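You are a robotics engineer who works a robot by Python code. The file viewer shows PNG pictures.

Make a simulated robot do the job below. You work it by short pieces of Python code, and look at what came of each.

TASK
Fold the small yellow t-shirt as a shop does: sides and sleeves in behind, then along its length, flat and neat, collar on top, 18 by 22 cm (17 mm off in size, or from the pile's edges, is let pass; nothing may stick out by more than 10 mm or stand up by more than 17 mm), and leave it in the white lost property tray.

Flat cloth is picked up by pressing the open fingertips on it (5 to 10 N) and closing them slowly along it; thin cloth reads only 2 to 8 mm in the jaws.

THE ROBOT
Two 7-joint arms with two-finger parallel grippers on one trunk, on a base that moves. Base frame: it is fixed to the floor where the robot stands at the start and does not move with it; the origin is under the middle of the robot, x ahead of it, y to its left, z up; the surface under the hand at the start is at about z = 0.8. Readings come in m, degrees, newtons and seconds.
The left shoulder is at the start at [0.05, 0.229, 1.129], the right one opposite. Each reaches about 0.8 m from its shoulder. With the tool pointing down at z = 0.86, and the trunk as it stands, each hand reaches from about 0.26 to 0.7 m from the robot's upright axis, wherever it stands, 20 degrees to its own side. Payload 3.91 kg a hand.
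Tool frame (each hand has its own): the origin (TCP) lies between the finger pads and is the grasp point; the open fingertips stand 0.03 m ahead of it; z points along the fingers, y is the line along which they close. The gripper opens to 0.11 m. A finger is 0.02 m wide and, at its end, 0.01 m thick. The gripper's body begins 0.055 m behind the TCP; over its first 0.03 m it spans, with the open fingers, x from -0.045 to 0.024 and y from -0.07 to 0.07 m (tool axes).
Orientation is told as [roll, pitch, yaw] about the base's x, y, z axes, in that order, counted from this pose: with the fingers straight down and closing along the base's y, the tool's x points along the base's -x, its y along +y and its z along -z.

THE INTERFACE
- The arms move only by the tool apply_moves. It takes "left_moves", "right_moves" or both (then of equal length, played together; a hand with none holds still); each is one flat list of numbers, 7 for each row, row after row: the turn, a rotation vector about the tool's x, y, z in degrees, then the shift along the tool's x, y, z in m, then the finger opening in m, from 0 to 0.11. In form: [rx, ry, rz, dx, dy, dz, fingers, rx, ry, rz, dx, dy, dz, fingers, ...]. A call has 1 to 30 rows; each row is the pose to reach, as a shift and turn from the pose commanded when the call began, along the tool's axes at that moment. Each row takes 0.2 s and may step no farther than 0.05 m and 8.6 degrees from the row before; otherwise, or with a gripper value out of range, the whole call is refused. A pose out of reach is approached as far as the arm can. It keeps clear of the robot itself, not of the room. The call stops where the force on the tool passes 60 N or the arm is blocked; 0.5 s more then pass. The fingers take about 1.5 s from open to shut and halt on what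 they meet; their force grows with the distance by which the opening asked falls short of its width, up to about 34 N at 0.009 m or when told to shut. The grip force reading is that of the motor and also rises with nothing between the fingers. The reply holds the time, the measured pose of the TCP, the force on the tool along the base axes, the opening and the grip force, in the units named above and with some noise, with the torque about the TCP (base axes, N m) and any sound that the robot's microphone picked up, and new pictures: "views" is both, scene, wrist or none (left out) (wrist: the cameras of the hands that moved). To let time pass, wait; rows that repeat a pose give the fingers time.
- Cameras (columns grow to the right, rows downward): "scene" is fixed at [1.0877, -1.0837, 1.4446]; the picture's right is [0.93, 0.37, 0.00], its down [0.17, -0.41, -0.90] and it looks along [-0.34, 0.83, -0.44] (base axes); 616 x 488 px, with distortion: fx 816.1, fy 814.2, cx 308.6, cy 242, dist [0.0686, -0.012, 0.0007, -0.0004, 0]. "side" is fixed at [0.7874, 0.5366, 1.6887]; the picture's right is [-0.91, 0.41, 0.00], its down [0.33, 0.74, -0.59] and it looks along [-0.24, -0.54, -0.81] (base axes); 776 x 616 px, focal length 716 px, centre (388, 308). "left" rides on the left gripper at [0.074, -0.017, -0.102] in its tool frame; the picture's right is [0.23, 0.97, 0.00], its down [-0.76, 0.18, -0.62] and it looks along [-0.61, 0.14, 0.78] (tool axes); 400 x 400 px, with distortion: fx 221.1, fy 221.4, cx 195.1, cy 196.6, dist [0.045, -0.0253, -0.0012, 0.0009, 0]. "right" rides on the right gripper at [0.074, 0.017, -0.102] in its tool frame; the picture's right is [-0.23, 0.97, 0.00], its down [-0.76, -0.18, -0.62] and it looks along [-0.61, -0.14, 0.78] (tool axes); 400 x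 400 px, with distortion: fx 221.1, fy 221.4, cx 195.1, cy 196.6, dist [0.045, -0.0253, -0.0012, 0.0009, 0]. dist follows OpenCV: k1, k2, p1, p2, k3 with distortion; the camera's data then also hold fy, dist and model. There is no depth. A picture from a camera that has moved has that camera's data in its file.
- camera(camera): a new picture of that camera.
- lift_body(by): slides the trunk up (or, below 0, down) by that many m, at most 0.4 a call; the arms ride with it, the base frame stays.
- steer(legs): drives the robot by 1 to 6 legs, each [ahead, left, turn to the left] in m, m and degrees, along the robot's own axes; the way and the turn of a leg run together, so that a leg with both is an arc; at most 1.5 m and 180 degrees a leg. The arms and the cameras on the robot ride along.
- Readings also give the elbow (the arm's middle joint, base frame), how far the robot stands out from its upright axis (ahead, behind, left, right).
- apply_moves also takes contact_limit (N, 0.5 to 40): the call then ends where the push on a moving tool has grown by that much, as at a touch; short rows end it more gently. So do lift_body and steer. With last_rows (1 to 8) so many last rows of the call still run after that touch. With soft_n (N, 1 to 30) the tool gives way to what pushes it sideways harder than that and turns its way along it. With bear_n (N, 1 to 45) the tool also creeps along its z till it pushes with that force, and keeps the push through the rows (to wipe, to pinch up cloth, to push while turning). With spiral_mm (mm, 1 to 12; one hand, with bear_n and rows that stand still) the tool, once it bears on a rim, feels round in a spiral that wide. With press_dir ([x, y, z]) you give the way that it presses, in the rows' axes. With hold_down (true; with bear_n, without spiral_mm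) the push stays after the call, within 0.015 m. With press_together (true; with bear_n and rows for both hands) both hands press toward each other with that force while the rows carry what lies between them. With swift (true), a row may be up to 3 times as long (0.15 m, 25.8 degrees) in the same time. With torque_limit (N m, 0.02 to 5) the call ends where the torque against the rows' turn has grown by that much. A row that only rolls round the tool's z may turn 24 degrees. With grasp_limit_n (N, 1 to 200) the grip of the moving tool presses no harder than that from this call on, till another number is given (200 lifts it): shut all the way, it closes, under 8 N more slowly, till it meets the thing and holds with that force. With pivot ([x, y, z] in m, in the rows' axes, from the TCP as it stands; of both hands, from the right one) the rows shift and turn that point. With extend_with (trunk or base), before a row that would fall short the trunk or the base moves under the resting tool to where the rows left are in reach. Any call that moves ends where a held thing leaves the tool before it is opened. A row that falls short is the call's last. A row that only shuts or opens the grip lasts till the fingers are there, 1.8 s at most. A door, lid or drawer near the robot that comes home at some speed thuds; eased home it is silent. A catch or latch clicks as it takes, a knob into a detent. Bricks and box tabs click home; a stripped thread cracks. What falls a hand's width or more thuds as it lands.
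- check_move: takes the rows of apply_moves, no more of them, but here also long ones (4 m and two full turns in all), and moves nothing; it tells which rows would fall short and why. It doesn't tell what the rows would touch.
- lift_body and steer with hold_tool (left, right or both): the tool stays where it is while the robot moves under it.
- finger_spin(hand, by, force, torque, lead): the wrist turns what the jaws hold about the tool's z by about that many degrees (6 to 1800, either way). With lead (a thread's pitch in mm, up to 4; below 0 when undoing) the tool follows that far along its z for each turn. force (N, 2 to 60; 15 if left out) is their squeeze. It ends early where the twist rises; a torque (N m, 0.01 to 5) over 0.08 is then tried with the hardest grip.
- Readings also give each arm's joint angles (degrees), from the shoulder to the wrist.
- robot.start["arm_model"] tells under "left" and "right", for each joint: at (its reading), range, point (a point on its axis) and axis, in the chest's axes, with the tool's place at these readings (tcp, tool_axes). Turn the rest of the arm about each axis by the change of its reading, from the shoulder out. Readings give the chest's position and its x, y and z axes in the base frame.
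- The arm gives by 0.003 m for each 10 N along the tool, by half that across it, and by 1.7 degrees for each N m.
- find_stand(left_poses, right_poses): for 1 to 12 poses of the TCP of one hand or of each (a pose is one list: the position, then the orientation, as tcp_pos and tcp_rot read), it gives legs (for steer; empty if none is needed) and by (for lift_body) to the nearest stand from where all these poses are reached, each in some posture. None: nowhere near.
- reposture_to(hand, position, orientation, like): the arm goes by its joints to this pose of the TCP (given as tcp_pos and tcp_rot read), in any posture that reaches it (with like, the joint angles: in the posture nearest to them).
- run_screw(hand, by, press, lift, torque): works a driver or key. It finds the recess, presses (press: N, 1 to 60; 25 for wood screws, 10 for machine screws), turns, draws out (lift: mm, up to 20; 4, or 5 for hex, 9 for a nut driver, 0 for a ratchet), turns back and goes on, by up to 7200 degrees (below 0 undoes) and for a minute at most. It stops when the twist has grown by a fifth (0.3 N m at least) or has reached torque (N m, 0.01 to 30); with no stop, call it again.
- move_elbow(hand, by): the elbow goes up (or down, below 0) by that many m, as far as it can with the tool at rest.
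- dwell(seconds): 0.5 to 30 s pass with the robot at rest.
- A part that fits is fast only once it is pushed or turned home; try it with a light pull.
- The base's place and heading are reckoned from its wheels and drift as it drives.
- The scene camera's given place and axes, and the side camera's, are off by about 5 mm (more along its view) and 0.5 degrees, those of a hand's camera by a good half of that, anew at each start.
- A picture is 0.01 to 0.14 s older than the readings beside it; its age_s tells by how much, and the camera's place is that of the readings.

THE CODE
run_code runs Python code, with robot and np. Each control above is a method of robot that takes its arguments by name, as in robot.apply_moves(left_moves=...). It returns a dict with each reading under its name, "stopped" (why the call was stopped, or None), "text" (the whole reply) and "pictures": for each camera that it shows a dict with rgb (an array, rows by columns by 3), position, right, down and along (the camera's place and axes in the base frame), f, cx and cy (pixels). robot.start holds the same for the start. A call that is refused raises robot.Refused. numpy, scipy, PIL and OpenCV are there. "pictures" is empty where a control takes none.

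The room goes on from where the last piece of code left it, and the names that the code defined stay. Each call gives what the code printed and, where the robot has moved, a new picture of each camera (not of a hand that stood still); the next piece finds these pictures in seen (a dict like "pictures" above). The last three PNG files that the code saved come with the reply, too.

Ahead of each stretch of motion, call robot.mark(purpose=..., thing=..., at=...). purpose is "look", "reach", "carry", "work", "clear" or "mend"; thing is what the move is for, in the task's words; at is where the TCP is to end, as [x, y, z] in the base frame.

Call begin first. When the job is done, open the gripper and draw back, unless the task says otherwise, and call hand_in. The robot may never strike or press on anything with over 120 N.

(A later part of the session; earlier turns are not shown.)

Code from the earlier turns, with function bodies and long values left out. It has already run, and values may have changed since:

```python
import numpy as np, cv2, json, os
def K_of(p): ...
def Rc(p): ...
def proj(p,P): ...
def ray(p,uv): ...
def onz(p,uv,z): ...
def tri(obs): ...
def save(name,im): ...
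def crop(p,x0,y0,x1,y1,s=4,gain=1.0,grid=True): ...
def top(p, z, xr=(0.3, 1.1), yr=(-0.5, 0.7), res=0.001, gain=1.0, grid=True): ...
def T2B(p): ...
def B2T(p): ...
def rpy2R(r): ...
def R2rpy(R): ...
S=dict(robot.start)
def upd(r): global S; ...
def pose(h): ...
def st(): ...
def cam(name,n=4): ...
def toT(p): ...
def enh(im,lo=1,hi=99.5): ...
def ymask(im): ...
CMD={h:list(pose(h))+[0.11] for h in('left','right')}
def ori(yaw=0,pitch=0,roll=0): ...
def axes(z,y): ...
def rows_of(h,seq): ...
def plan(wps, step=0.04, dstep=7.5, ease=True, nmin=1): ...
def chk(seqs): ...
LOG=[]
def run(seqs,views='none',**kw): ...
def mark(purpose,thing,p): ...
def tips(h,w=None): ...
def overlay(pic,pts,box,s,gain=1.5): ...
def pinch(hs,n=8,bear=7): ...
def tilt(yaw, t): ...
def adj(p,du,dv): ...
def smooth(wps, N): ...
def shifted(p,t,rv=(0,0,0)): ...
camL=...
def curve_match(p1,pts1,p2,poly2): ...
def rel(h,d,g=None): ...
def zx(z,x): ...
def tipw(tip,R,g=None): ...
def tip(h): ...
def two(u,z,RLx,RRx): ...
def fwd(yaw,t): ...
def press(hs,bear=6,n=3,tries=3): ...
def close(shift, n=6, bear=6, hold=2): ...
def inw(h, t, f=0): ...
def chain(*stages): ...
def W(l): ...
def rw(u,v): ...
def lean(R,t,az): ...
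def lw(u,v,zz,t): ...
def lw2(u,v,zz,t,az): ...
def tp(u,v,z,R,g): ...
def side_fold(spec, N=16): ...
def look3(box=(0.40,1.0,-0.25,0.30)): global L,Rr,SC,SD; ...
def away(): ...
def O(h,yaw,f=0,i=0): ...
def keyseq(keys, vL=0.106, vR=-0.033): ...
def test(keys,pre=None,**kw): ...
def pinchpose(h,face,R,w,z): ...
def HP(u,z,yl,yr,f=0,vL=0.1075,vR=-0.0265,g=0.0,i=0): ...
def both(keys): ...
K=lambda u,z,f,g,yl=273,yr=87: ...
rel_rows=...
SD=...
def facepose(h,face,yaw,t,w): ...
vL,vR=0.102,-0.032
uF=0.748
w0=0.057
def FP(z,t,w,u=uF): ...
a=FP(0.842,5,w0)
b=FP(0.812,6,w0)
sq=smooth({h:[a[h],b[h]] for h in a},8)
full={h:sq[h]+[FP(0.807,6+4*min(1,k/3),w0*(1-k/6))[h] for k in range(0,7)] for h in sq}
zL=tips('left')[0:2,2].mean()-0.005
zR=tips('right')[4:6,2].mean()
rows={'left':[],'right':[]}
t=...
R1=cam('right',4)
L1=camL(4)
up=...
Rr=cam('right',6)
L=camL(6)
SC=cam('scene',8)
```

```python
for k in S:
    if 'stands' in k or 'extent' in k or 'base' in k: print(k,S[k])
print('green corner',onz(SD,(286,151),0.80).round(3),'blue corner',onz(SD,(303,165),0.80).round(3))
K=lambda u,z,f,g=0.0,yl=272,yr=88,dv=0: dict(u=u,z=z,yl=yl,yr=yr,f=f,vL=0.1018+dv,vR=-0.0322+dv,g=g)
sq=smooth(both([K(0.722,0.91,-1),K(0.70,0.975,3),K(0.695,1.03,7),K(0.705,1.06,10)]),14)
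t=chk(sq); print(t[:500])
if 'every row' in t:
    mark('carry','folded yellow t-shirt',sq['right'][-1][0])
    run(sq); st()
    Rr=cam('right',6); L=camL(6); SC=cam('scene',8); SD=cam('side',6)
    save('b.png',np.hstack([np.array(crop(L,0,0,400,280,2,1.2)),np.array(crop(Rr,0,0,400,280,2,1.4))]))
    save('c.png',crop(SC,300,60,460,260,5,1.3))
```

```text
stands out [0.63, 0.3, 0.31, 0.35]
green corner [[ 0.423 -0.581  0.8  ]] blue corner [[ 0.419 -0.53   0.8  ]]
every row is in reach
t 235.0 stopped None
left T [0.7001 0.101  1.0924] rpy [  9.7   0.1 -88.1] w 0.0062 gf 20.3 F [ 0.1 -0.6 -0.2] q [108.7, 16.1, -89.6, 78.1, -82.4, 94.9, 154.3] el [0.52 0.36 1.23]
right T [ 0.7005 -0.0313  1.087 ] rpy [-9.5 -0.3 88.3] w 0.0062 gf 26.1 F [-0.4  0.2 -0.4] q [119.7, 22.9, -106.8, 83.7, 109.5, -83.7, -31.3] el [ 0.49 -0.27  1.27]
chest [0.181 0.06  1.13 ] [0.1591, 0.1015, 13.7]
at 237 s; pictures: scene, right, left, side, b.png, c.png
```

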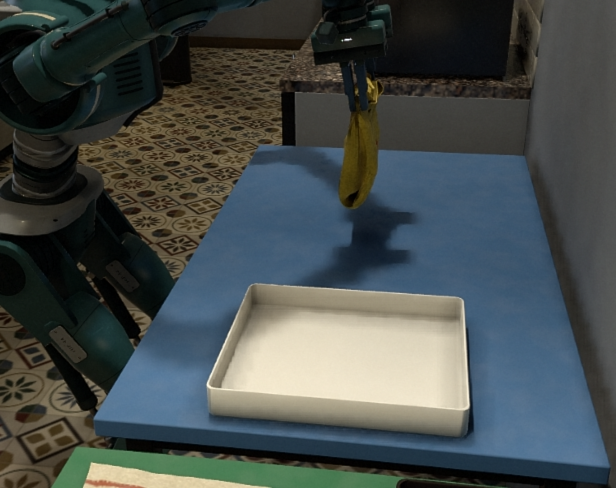

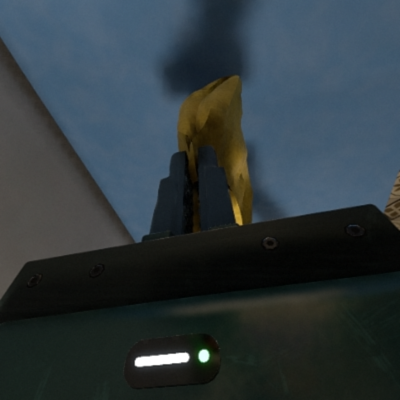

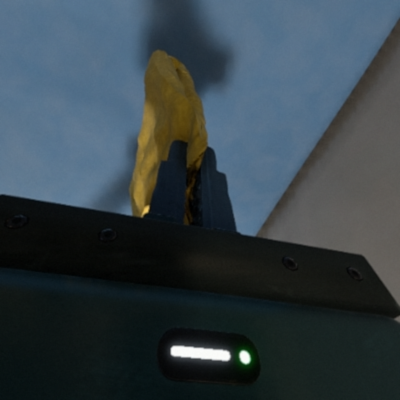

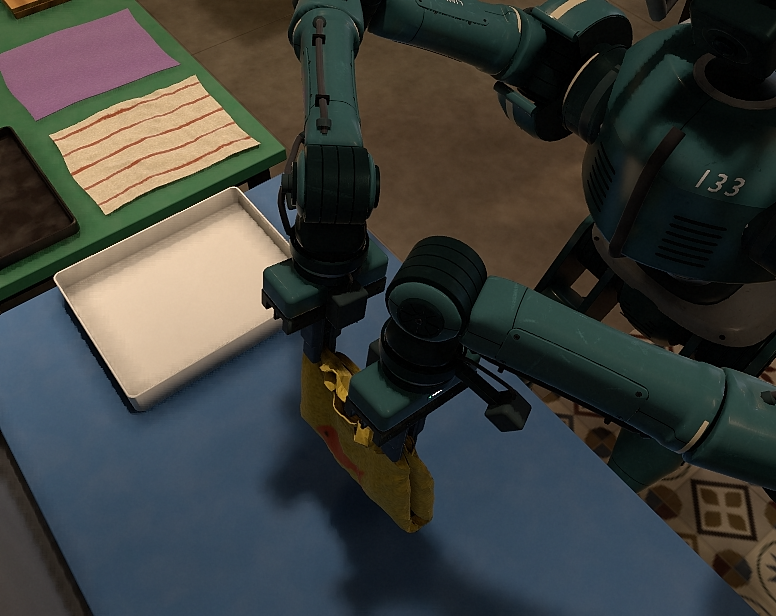

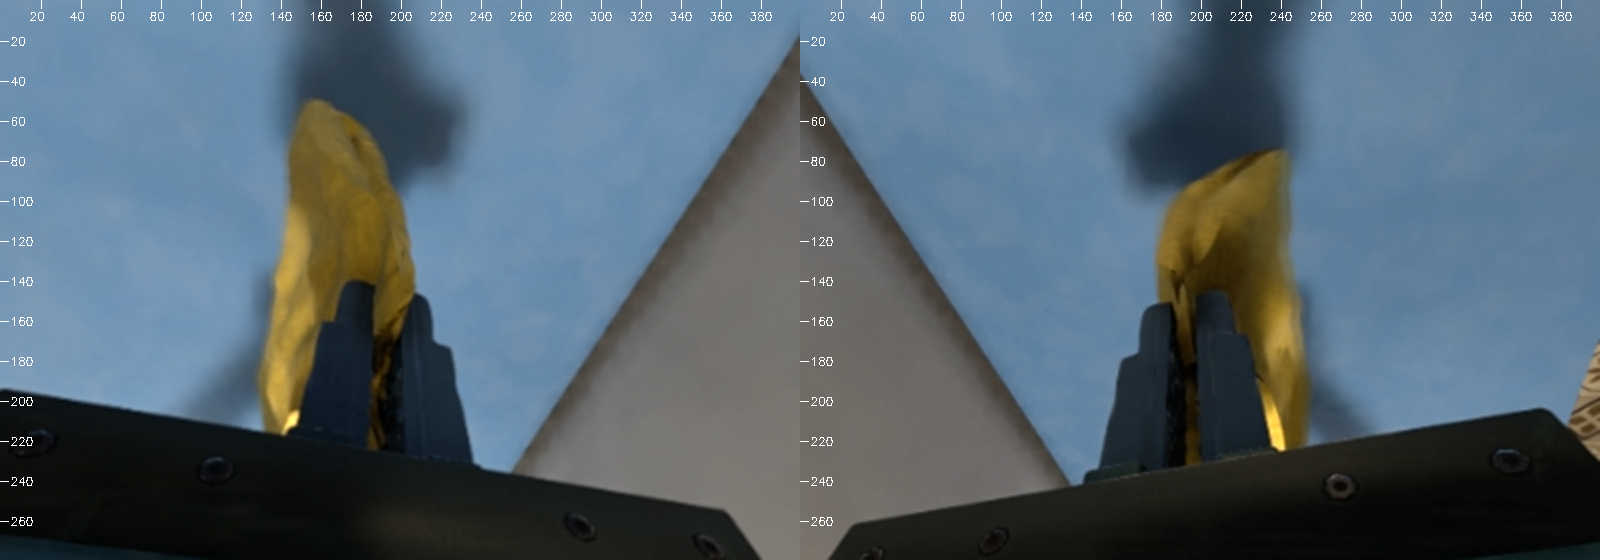

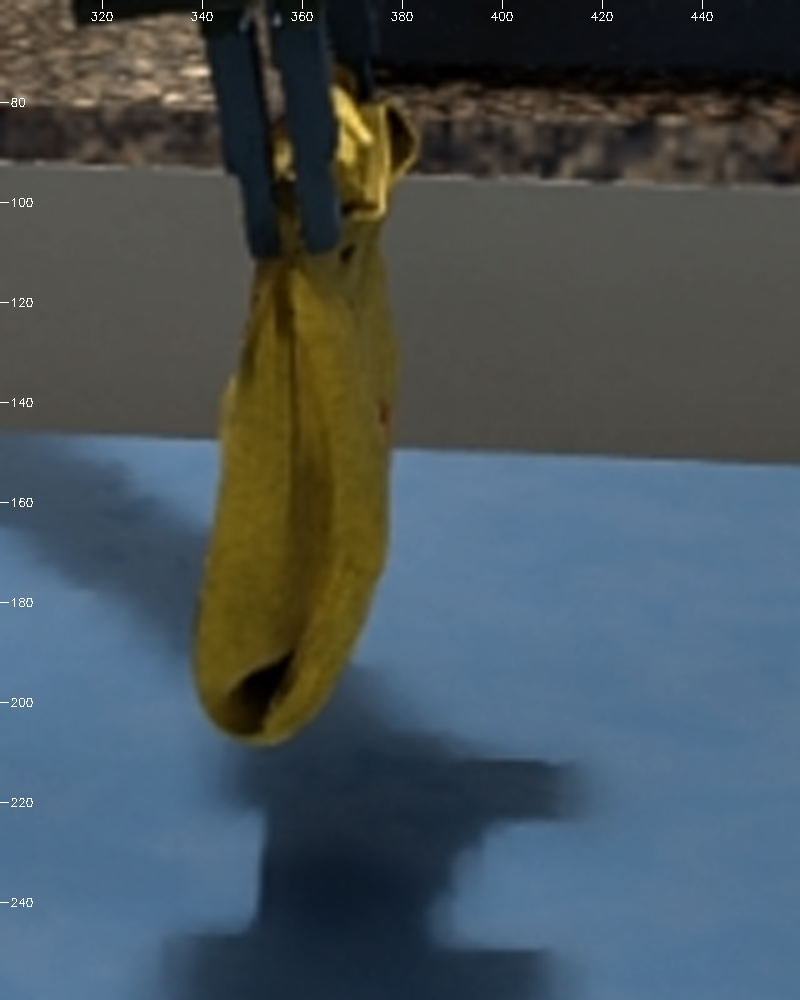

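```python
print(robot.start.get('stands out'))
print(robot.start['text'][:2500] if 'text' in robot.start else list(robot.start))
import re
print(sorted(set(m for t in LOG for m in re.findall(r'stands out[^\n]*',t)))[:12])
save('a.png',crop(SD,440,150,776,560,3,2.2))
save('b.png',crop(SC,0,180,260,488,3,2.2))
P0=robot.start['pictures']; print(list(P0))
```

```text
[0.58, 0.3, 0.49, 0.46]
t: 0.0
left_tcp_pos: [0.3844, 0.156, 1.1069]
left_tcp_rot: [-0.3, -0.5, -0.2]
left_force: [0.0, 0.0, 0.0]
left_torque: [0.0, 0.0, 0.0]
left_grip_width: 0.11
left_grasp_force: 0.1
left_joint angles: [111.2, 43.0, -83.2, 110.8, -67.8, 103.3, -108.8]
left_elbow: [0.2729, 0.426, 1.218]
right_tcp_pos: [0.5293, -0.2278, 1.1324]
right_tcp_rot: [0.0, -0.1, -0.4]
right_force: [0.0, 0.0, 0.0]
right_torque: [0.0, 0.0, 0.0]
right_grip_width: 0.11
right_grasp_force: 0.0
right_joint angles: [124.0, 33.4, -111.1, 72.2, -63.2, 97.5, -144.3]
right_elbow: [0.277, -0.384, 1.274]
trunk travel left (down, up): [-0.349, 0.154]
robot x, y, heading: [-0.0016, 0.0021, 0.2]
stands out: [0.58, 0.3, 0.49, 0.46]
chest position: [0.0001, -0.0001, 1.1292]
chest axes: [[1.0, 0.0, 0.0], [0.0, 1.0, 0.0], [0.0, 0.0, 1.0]]
['stands out: [0.33, 0.3, 0.6, 0.6]', 'stands out: [0.38, 0.3, 0.41, 0.43]', 'stands out: [0.39, 0.3, 0.41, 0.42]', 'stands out: [0.39, 0.3, 0.42, 0.42]', 'stands out: [0.4, 0.3, 0.4, 0.44]', 'stands out: [0.48, 0.3, 0.58, 0.46]', 'stands out: [0.48, 0.3, 0.59, 0.46]', 'stands out: [0.49, 0.3, 0.43, 0.41]', 'stands out: [0.49, 0.3, 0.43, 0.56]', 'stands out: [0.49, 0.3, 0.43, 0.6]', 'stands out: [0.49, 0.3, 0.45, 0.48]', 'stands out: [0.51, 0.3, 0.49, 0.54]']
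['scene', 'right', 'left', 'side']
at 237 s; pictures: a.png, b.png
```

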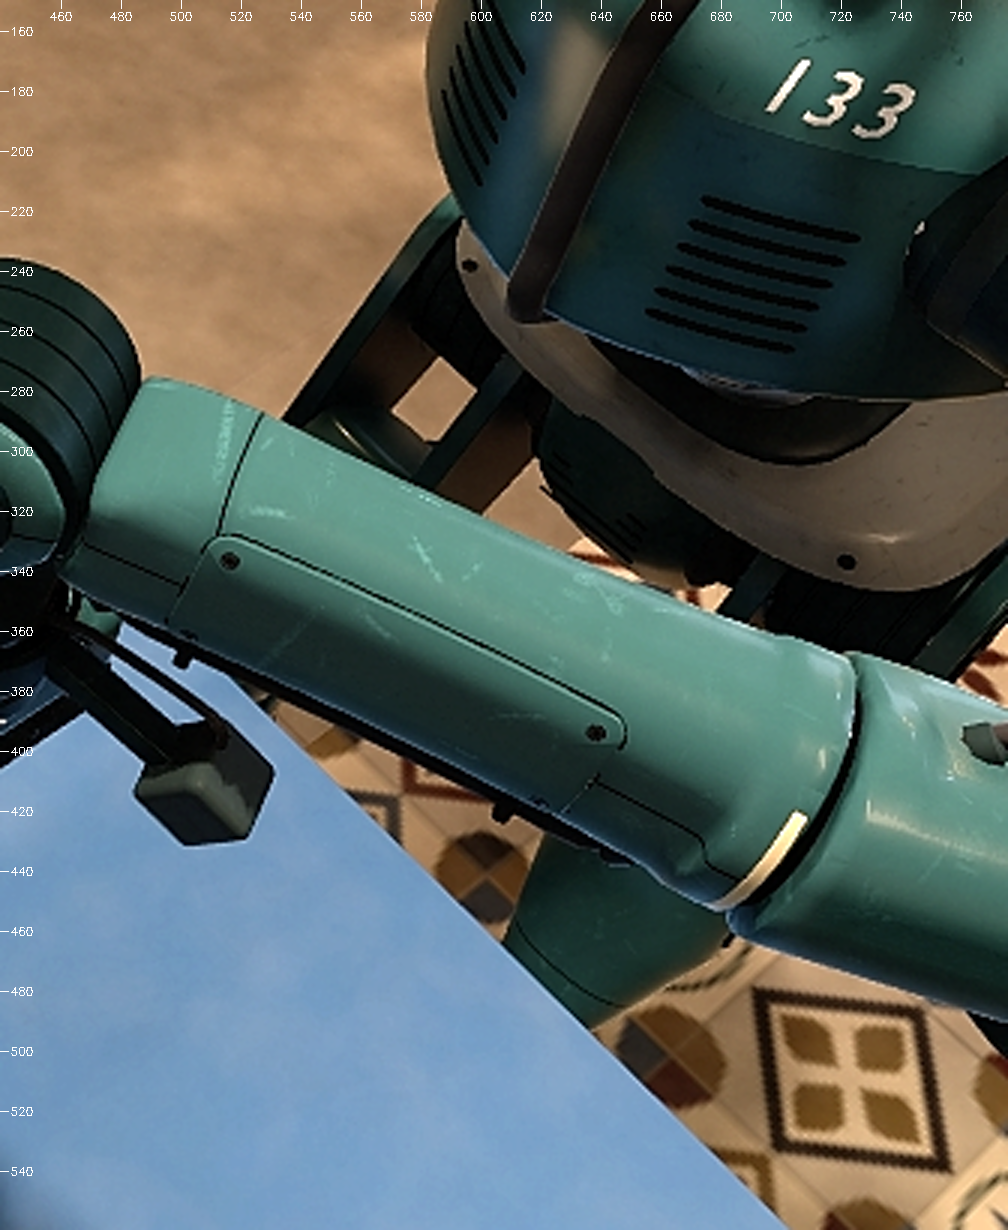

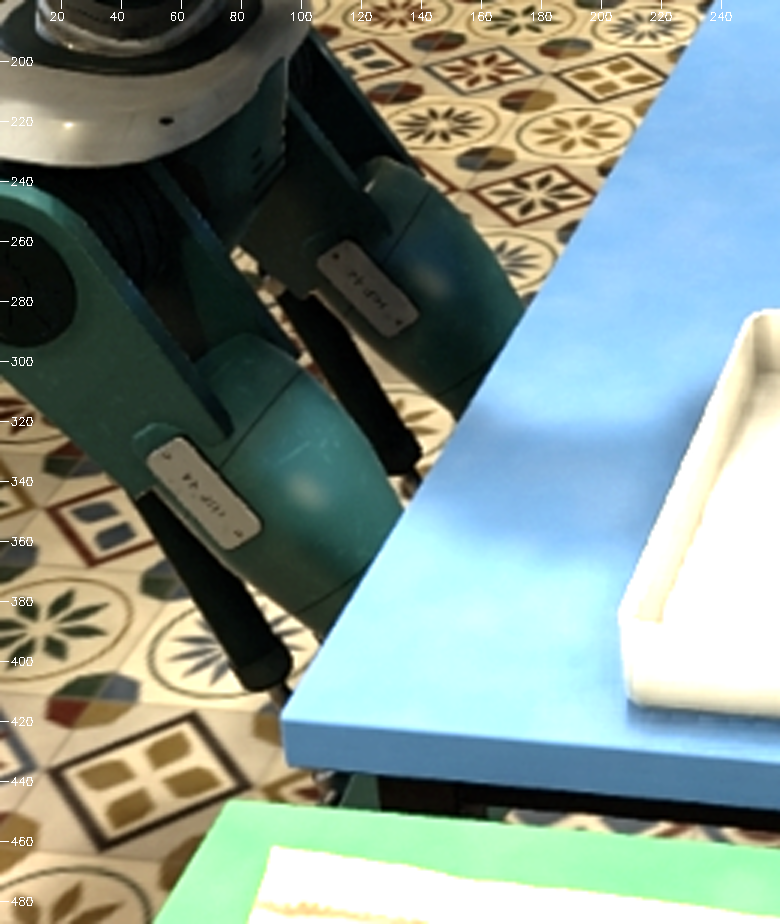

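```python
rows_=sorted(set((re.search(r'stands out: (\[[^\]]*\])',t).group(1),re.search(r'chest position: \[[^,]*,[^,]*, ([^\]]*)\]',t).group(1)) for t in LOG if 'stands out' in t))[:6]
print(rows_)
SCa=adj(SC,-5,2)
def onv(p,uv,v):
    a=onz(p,uv,0.8)[0]; b=onz(p,uv,0.3)[0]; s=(v-a[1])/(b[1]-a[1]); return (a+(b-a)*s).round(3)
print('table corner',onz(SCa,(95,420),0.80).round(3))
for v in (-0.50,-0.47): print('leg left edge',v,onv(SCa,(127,443),v))
for v in (-0.05,-0.10,-0.15):
    print(v,'hip',onv(SCa,(3,275),v),'thigh front',onv(SCa,(133,350),v),'ring front',onv(SCa,(121,371),v),'ring side',onv(SCa,(100,385),v))
print('left thigh ring',tri([(SCa,(152,306)),(adj(SD,1,3.5),(612,462))]))
S0=P0['scene']; D0=P0['side']
save('a.png',crop(S0,0,150,260,488,3,2.0)); save('b.png',crop(D0,376,100,776,560,2,2.0))
```

```text
[('[0.33, 0.3, 0.6, 0.6]', '1.1293'), ('[0.38, 0.3, 0.41, 0.43]', '1.1294'), ('[0.39, 0.3, 0.41, 0.42]', '1.1294'), ('[0.39, 0.3, 0.42, 0.42]', '1.1294'), ('[0.39, 0.3, 0.42, 0.42]', '1.1296'), ('[0.4, 0.3, 0.4, 0.44]', '1.1297')]
table corner [[ 0.426 -0.54   0.8  ]]
leg left edge -0.5 [ 0.447 -0.5    0.733]
leg left edge -0.47 [ 0.434 -0.47   0.707]
-0.05 hip [ 0.049 -0.05   0.714] thigh front [ 0.285 -0.05   0.568] ring front [ 0.256 -0.05   0.517] ring side [ 0.21  -0.05   0.479]
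-0.1 hip [ 0.078 -0.1    0.743] thigh front [ 0.306 -0.1    0.603] ring front [ 0.278 -0.1    0.553] ring side [ 0.233 -0.1    0.517]
-0.15 hip [ 0.108 -0.15   0.772] thigh front [ 0.326 -0.15   0.637] ring front [ 0.299 -0.15   0.59 ] ring side [ 0.256 -0.15   0.555]
left thigh ring (array([0.26136158, 0.15558263, 0.5399556 ]), [array([2.9, 1.5]), array([ 2.8, -2.9])])
at 237 s; pictures: a.png, b.png
```

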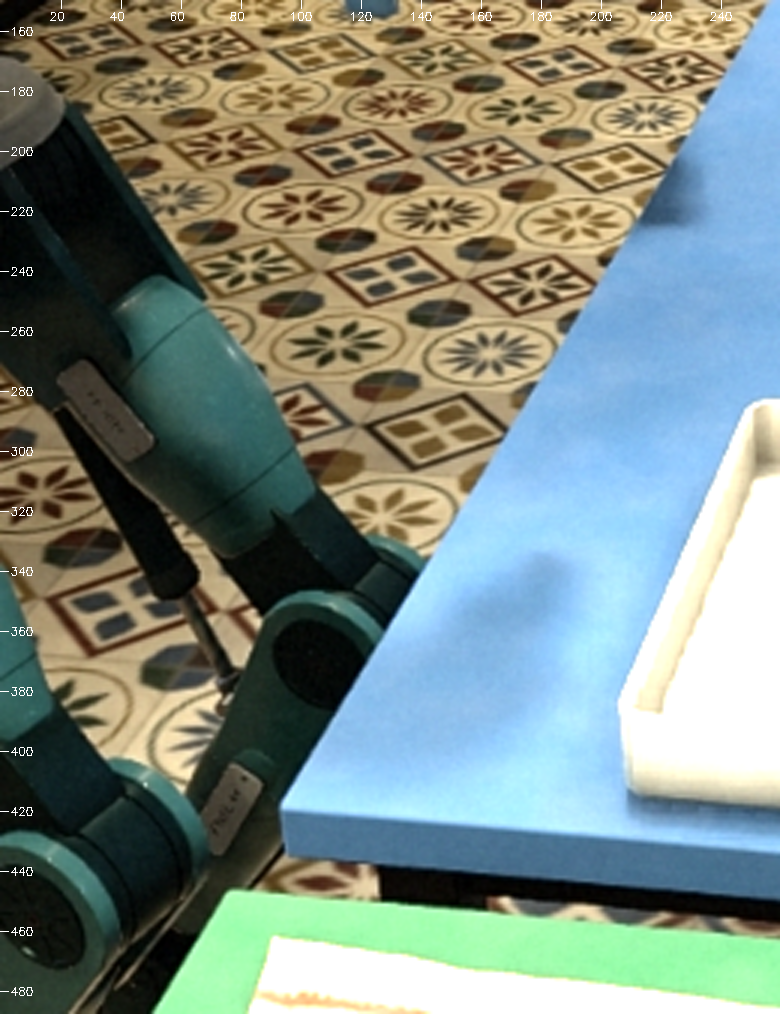

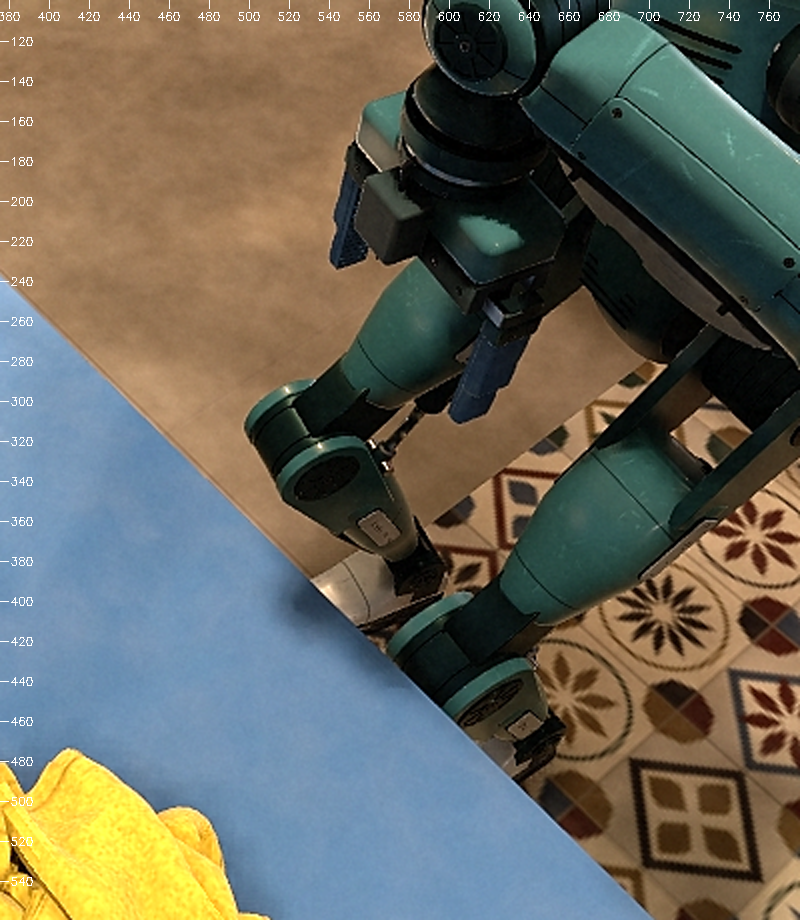

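```python
def TT(p):
    return p
r=tri([(adj(S0,-5,2),(69,434)),(adj(D0,1,3.5),(513,338))]); print('right knee front (T)',r, 'base',T2B(r[0]))
r=tri([(adj(S0,-5,2),(104,369)),(adj(D0,1,3.5),(577,425))]); print('left knee inner disc',r, 'base',T2B(r[0]))
print('toe ray',T2B(onz(adj(D0,1,3.5),(531,389),0.04)[0]))
```

```text
right knee front (T) (array([ 0.22089672, -0.11956262,  0.45626976]), [array([-3.8, -2. ]), array([-2.7,  2.8])]) base [ 0.24304006 -0.0634201   0.45626976]
left knee inner disc (array([0.17674485, 0.08970238, 0.4411771 ]), [array([6.8, 3.3]), array([ 5.5, -5.9])]) base [0.15024596 0.12927261 0.4411771 ]
toe ray [ 0.09848498 -0.16610117  0.04      ]
at 237 s; pictures: none, as the robot has not moved
```

```python
mark('carry','folded yellow t-shirt to the white lost property tray',CMD['right'][0]+[-0.02,-0.412,0])
r=upd(robot.steer(legs=[[-0.02,-0.412,0]])); print(r['stopped'])
for h in ('left','right'): CMD[h]=list(pose(h))+[0.0]
st()
Rr=cam('right',6); L=camL(6); SC=cam('scene',6); SD=cam('side',6)
a=np.array(top(L,0.842,(0.50,0.92),(-0.56,-0.20),0.0007,1.0)); b=np.array(top(Rr,0.842,(0.50,0.92),(-0.56,-0.20),0.0007,1.0))
save('a.png',np.hstack([a,b]))
```

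```text
None
t 240.9 stopped None
left T [ 0.6798 -0.3143  1.0923] rpy [  9.7   0.1 -88.7] w 0.0062 gf 20.4 F [ 0.2 -0.6 -0.2] q [108.6, 16.1, -89.6, 78.1, -82.4, 94.9, 154.3] el [ 0.5  -0.06  1.23]
right T [ 0.6789 -0.4469  1.0876] rpy [-9.5 -0.3 87.7] w 0.0062 gf 25.8 F [-0.6  0.5 -0.5] q [119.7, 22.9, -106.8, 83.7, 109.5, -83.8, -31.3] el [ 0.46 -0.69  1.27]
chest [ 0.161 -0.349  1.13 ] [0.2404, -0.3011, 13.2]
at 241 s; pictures: scene, right, left, side, a.png
```

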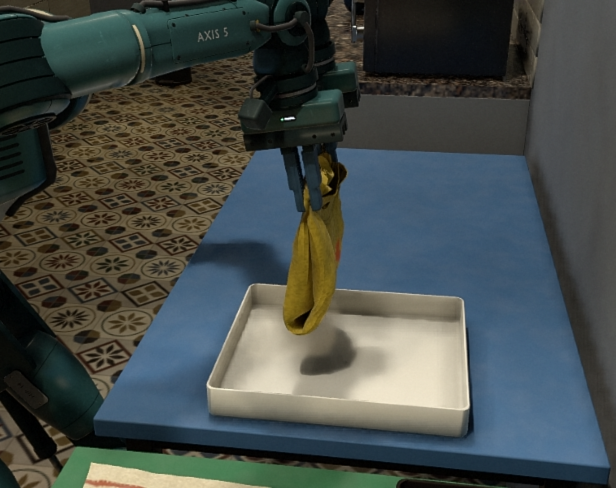

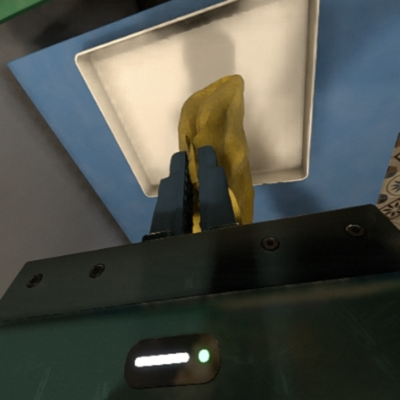

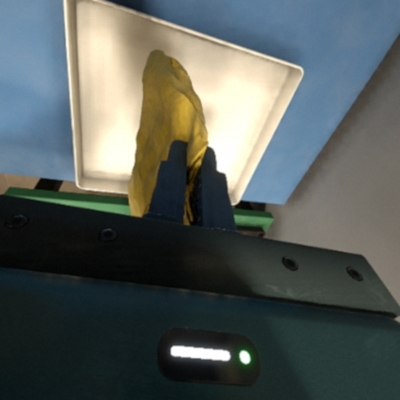

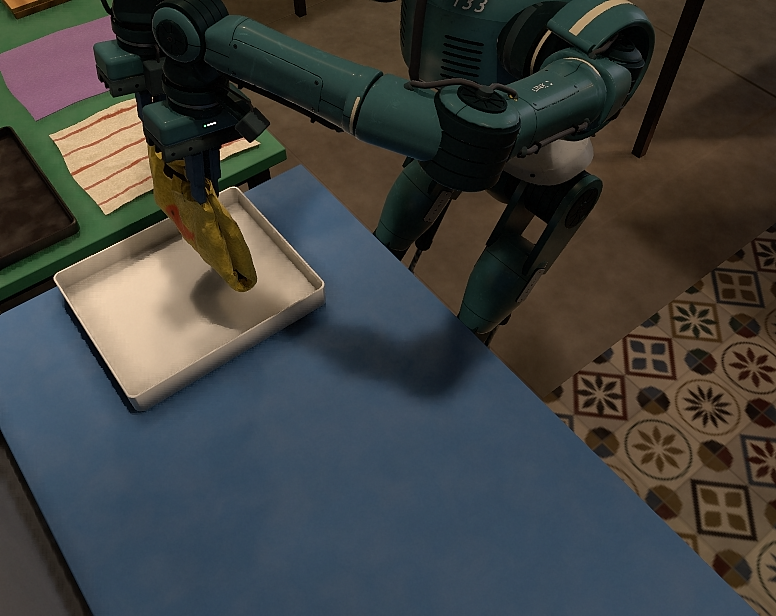

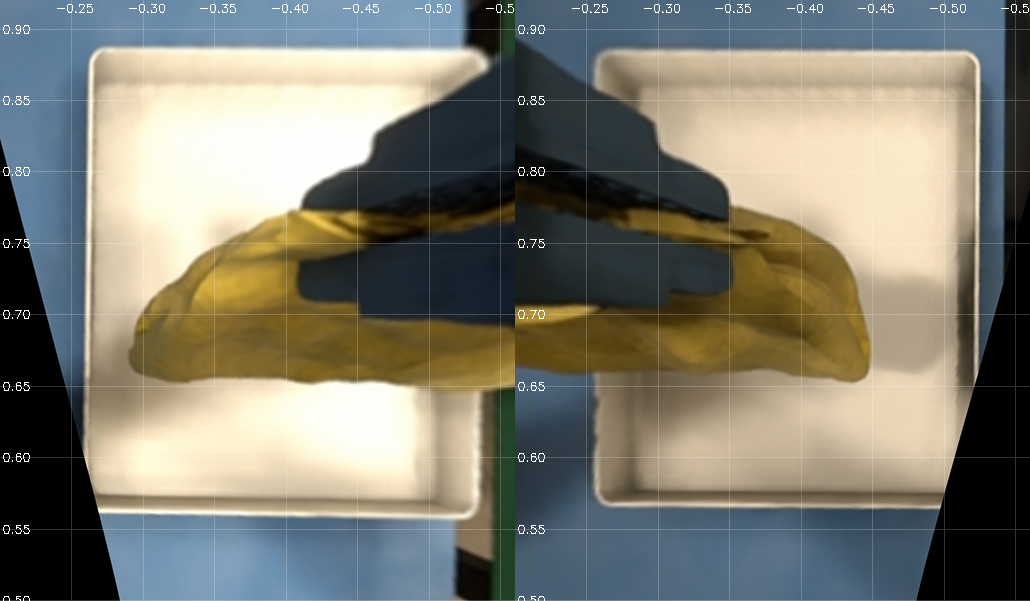

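```python
tl=tips('left'); tr=tips('right')
print('scene R tips',proj(SC,tr[[1,3,5,7]]).round(1).tolist(),'side L tips',proj(SD,tl[[1,3,5,7]]).round(1).tolist())
save('a.png',crop(SC,250,140,380,380,4,1.3)); save('b.png',crop(SD,130,120,300,320,5,1.6))
SCa=adj(SC,-5,2); SDa=adj(SD,1,3.5)
print('right bottom',onv(SCa,(301,335),-0.455),'left bottom',onv(SDa,(243,292),-0.28))
K=lambda u,z,f,g=0.0,dv=-0.011: dict(u=u,z=z,yl=271.3,yr=87.7,f=f,vL=-0.3143+dv,vR=-0.4469+dv,g=g)
lay=[K(0.74,1.05,17,dv=-0.005),K(0.805,1.025,25),K(0.822,0.995,28),K(0.79,0.975,28),K(0.735,0.94,28),K(0.69,0.888,27),K(0.668,0.845,26),K(0.664,0.822,25)]
sq=smooth(both(lay),26); print(chk(sq)[:700])
```

```text
scene R tips [[318.7, 213.1], [327.2, 212.4], [313.5, 213.5], [305.2, 214.1]] side L tips [[206.5, 194.3], [213.7, 191.7], [201.9, 196.0], [194.6, 198.6]]
right bottom [ 0.671 -0.455  0.892] left bottom [ 0.677 -0.28   0.895]
every row is in reach
at 241 s; pictures: scene, side, a.png, b.png
```

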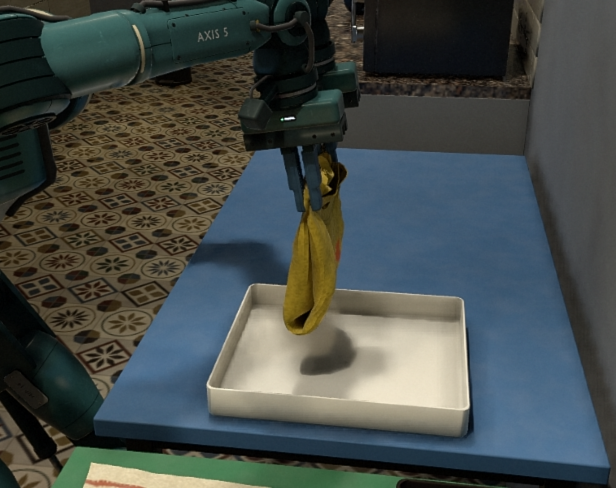

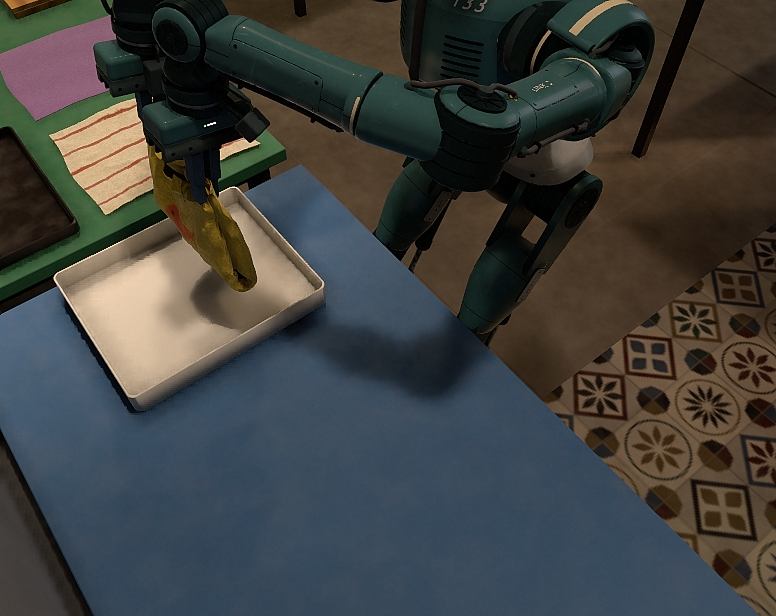

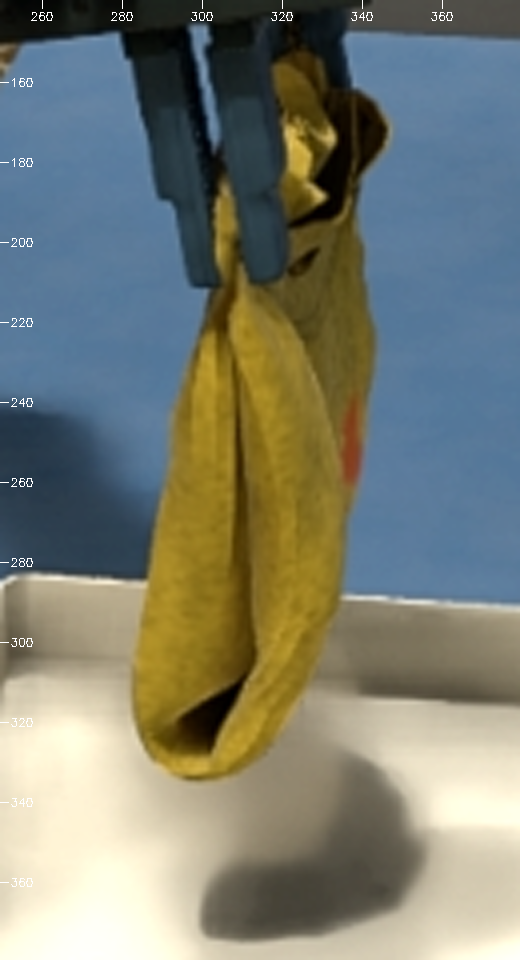

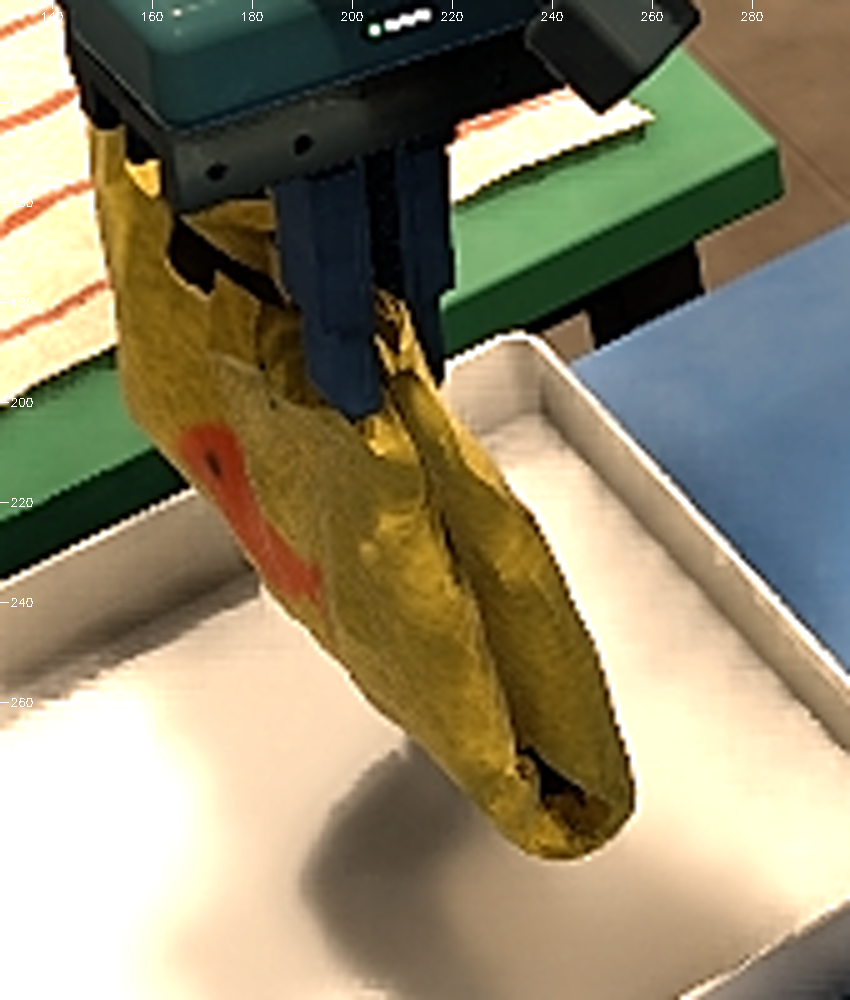

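```python
lay1=[K(0.74,1.05,17,dv=-0.005),K(0.812,1.02,25),K(0.836,0.985,28)]
lay2=[K(0.812,0.964,28),K(0.77,0.950,28),K(0.72,0.918,28),K(0.685,0.877,27),K(0.668,0.845,26),K(0.662,0.826,25)]
sq=chain(lambda:smooth(both(lay1),11),lambda:smooth(both(lay2),17)); t=chk(sq); print(t[:500])
if 'every row' in t:
    mark('carry','folded yellow t-shirt into the white lost property tray',sq['right'][-1][0])
    run(sq); st()
    Rr=cam('right',6); L=camL(6); SC=cam('scene',6); SD=cam('side',6)
    save('a.png',crop(SC,200,240,480,440,4,1.1)); save('b.png',crop(SD,40,170,340,420,4,1.3))
    save('c.png',np.hstack([np.array(crop(L,0,0,400,280,2,1.1)),np.array(crop(Rr,0,0,400,280,2,1.2))]))
```

```text
every row is in reach
t 247.6 stopped None
left T [ 0.6491 -0.3253  0.8586] rpy [ 25.3  -0.7 -88.6] w 0.0062 gf 20.4 F [ 0.3 -0.6  0.8] q [72.5, 20.9, -87.7, 100.5, -131.8, 84.9, 172.9] el [ 0.5  -0.03  1.04]
right T [ 0.65   -0.4568  0.8538] rpy [-25.3  -1.   87.9] w 0.0062 gf 25.2 F [-0.8  0.2  0.1] q [102.8, 25.4, -125.3, 107.0, 63.2, -56.1, 5.2] el [ 0.49 -0.7   1.18]
chest [ 0.161 -0.35   1.13 ] [0.2405, -0.3012, 13.2]
at 250 s; pictures: scene, right, left, side, a.png, b.png, c.png
```

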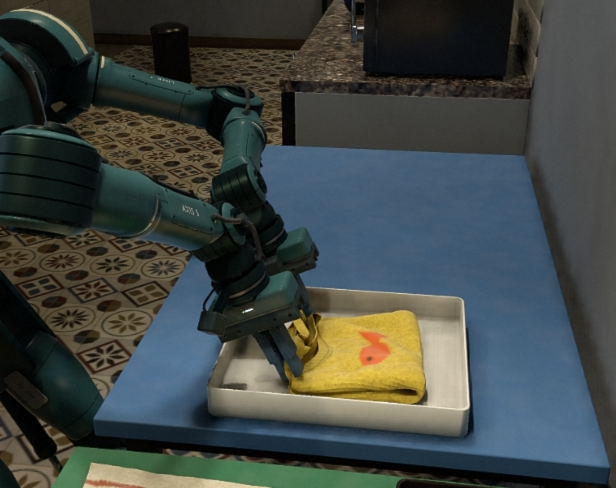

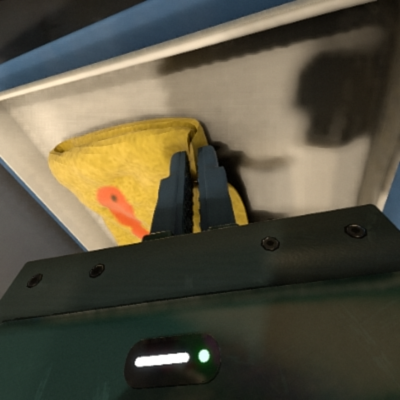

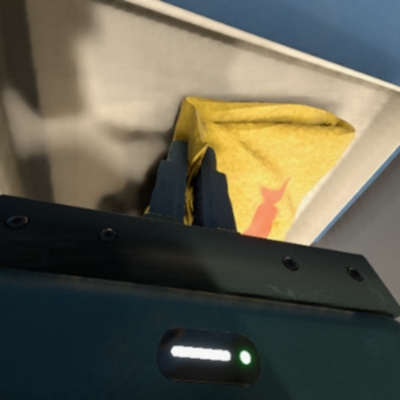

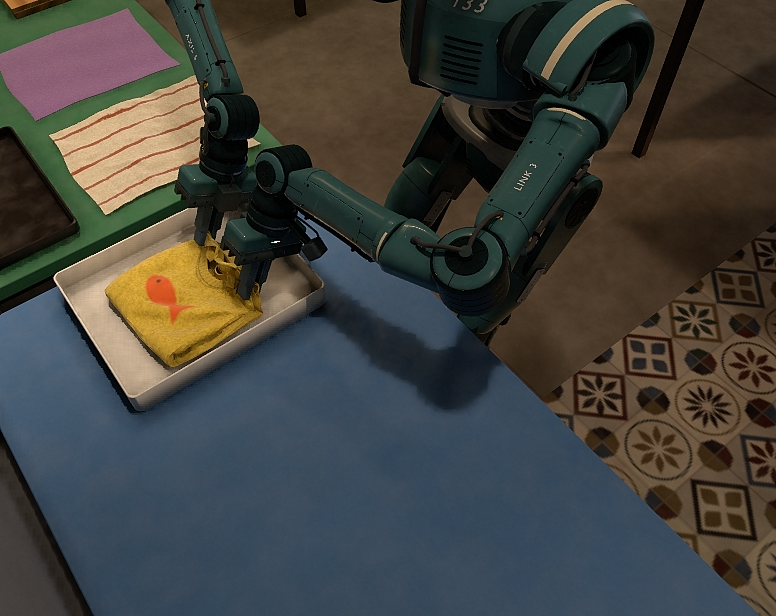

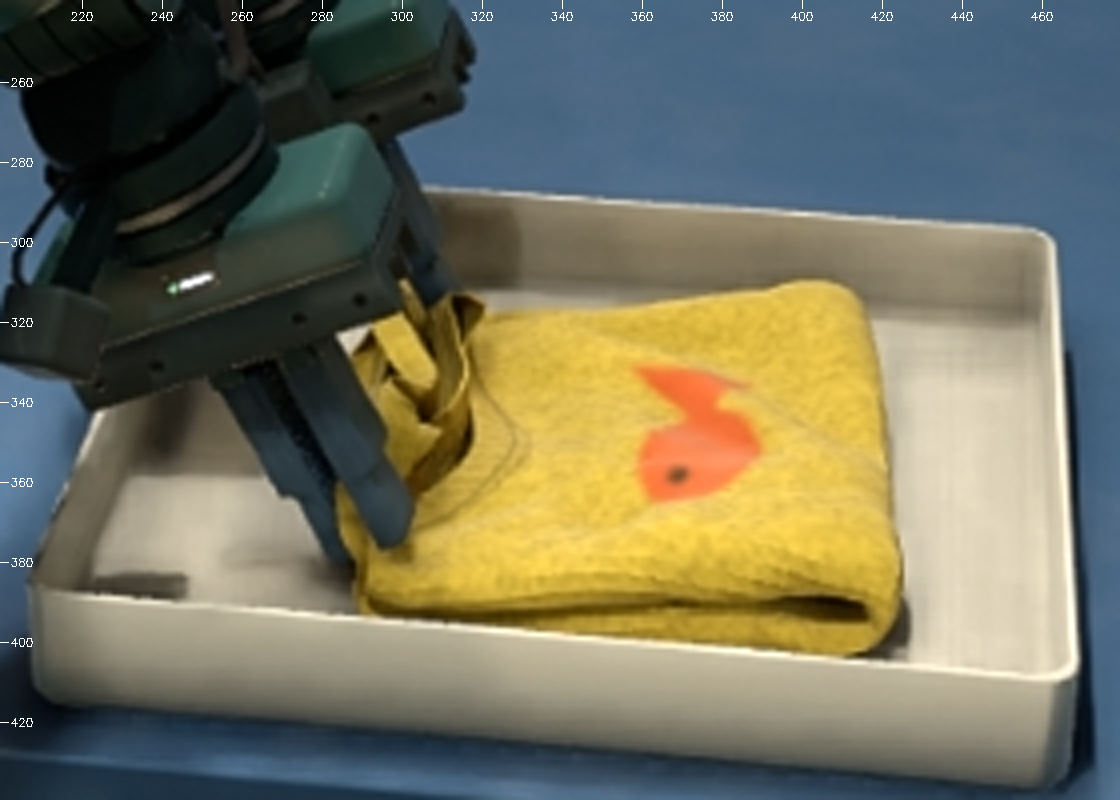

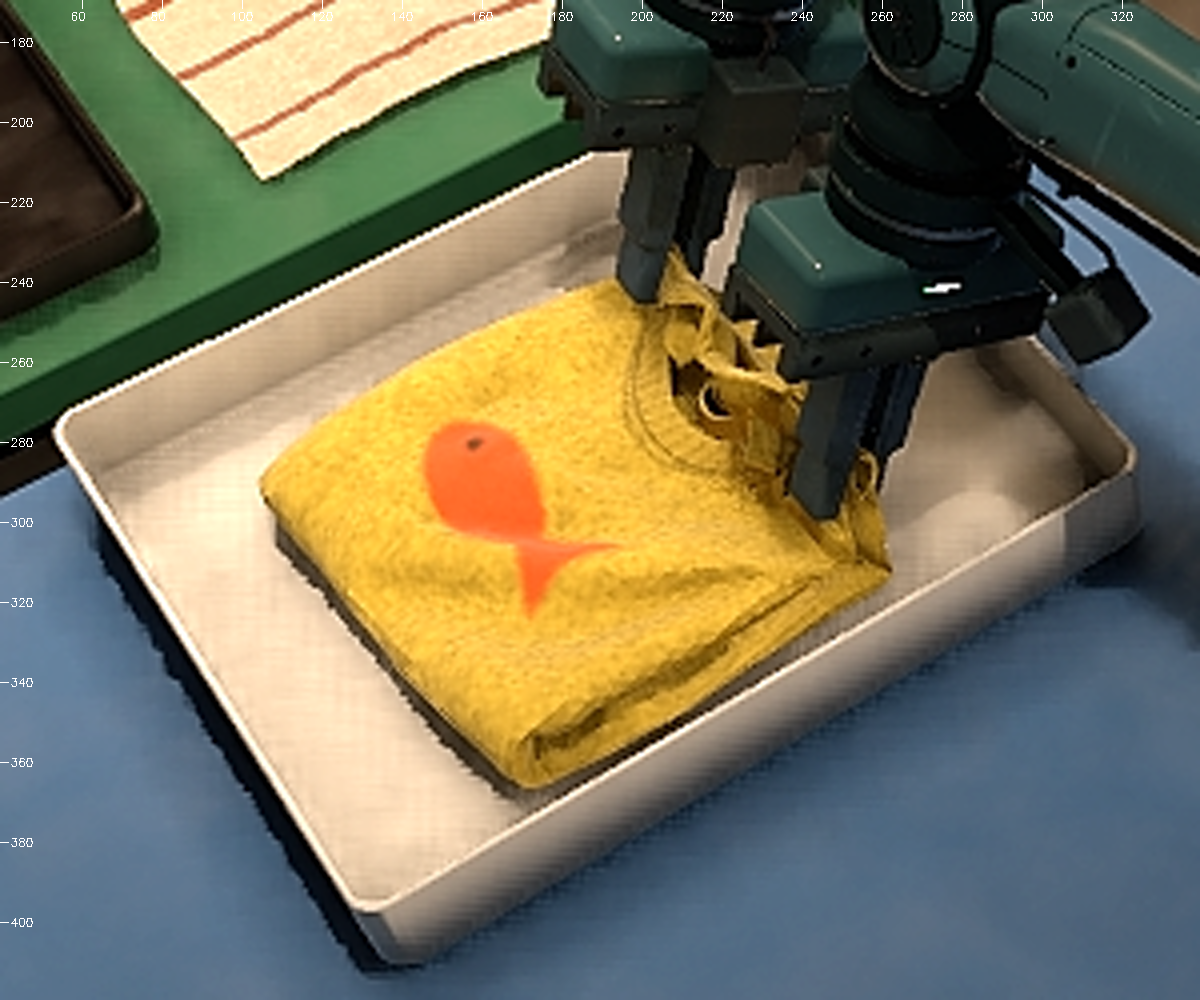

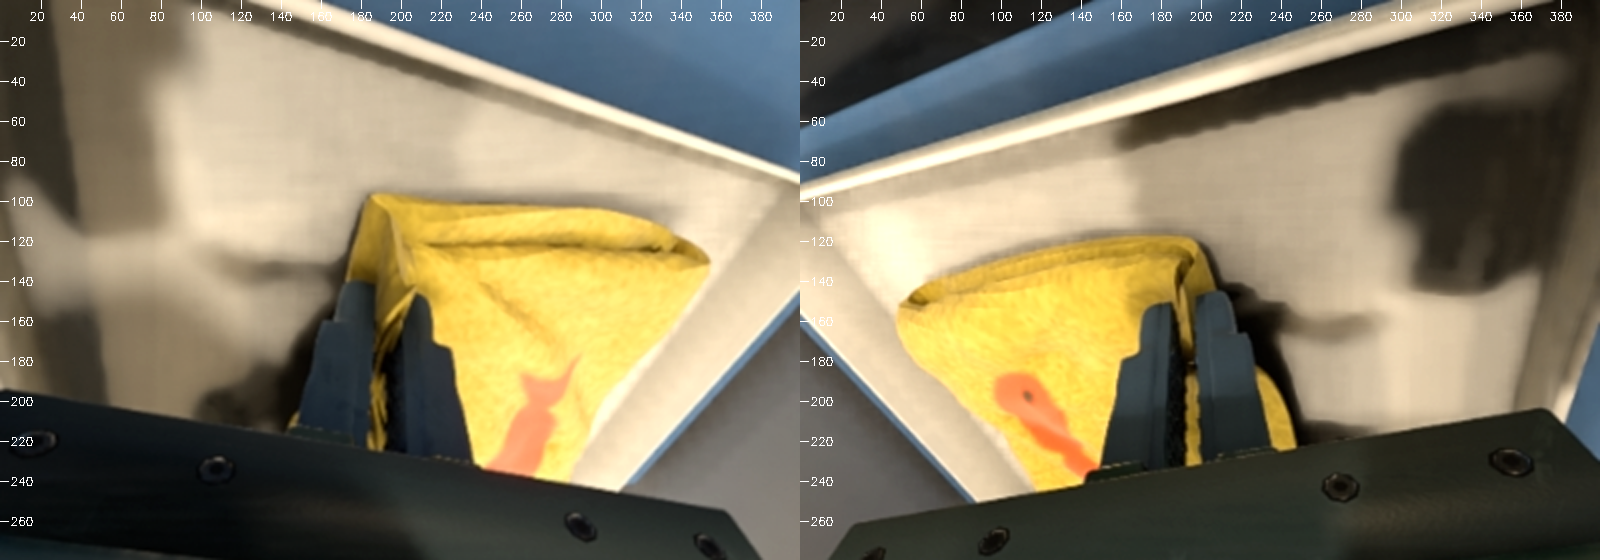

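```python
K=lambda u,z,f,g,yl=270,yr=89,sp=0: dict(u=u,z=z,yl=yl,yr=yr,f=f,vL=-0.3253+sp,vR=-0.4575-sp,g=g)
rel_rows=both([K(0.661,0.822,24,0.0,271,88),K(0.659,0.820,22,0.012),K(0.656,0.820,20,0.021),K(0.654,0.820,19,0.022),K(0.646,0.821,17,0.022,268,91),K(0.635,0.823,15,0.022,266,93),K(0.625,0.827,13,0.022,264,95),K(0.620,0.838,11,0.022,262,97)])
up=lambda: smooth(both([K(0.618,0.87,8,0.022,260,99),K(0.612,0.915,5,0.022,258,100,0.012),K(0.605,0.94,5,0.022,256,100,0.025)]),8)
sq=chain(lambda:rel_rows,up); t=chk(sq); print(t[:500])
if 'every row' in t:
    mark('clear','folded yellow t-shirt',sq['right'][-1][0])
    run(sq); st()
    Rr=cam('right',6); L=camL(6); SC=cam('scene',8); SD=cam('side',8)
    save('a.png',crop(SC,230,280,450,420,5,1.1)); save('b.png',crop(SD,70,200,310,400,5,1.3))
    a=np.array(top(L,0.825,(0.55,0.89),(-0.53,-0.25),0.0005,1.0)); b=np.array(top(Rr,0.82,(0.55,0.89),(-0.53,-0.25),0.0005,1.1))
    save('c.png',np.hstack([a,b]))
```

```text
every row is in reach
t 253.4 stopped None
left T [ 0.6028 -0.2997  0.9749] rpy [   5.    1. -104.] w 0.0211 gf 0.0 F [ 0.1 -0.7  0. ] q [82.7, 23.9, -75.1, 102.2, -99.2, 101.6, 152.5] el [ 0.5  -0.02  1.1 ]
right T [ 0.6034 -0.4822  0.971 ] rpy [ -5.    0.9 100. ] w 0.0215 gf 0.2 F [-0.5  0.4  0. ] q [115.4, 33.7, -115.6, 107.7, 102.4, -72.0, -32.4] el [ 0.45 -0.74  1.24]
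chest [ 0.161 -0.35   1.13 ] [0.2405, -0.3012, 13.2]
at 253 s; pictures: scene, right, left, side, a.png, b.png, c.png
```

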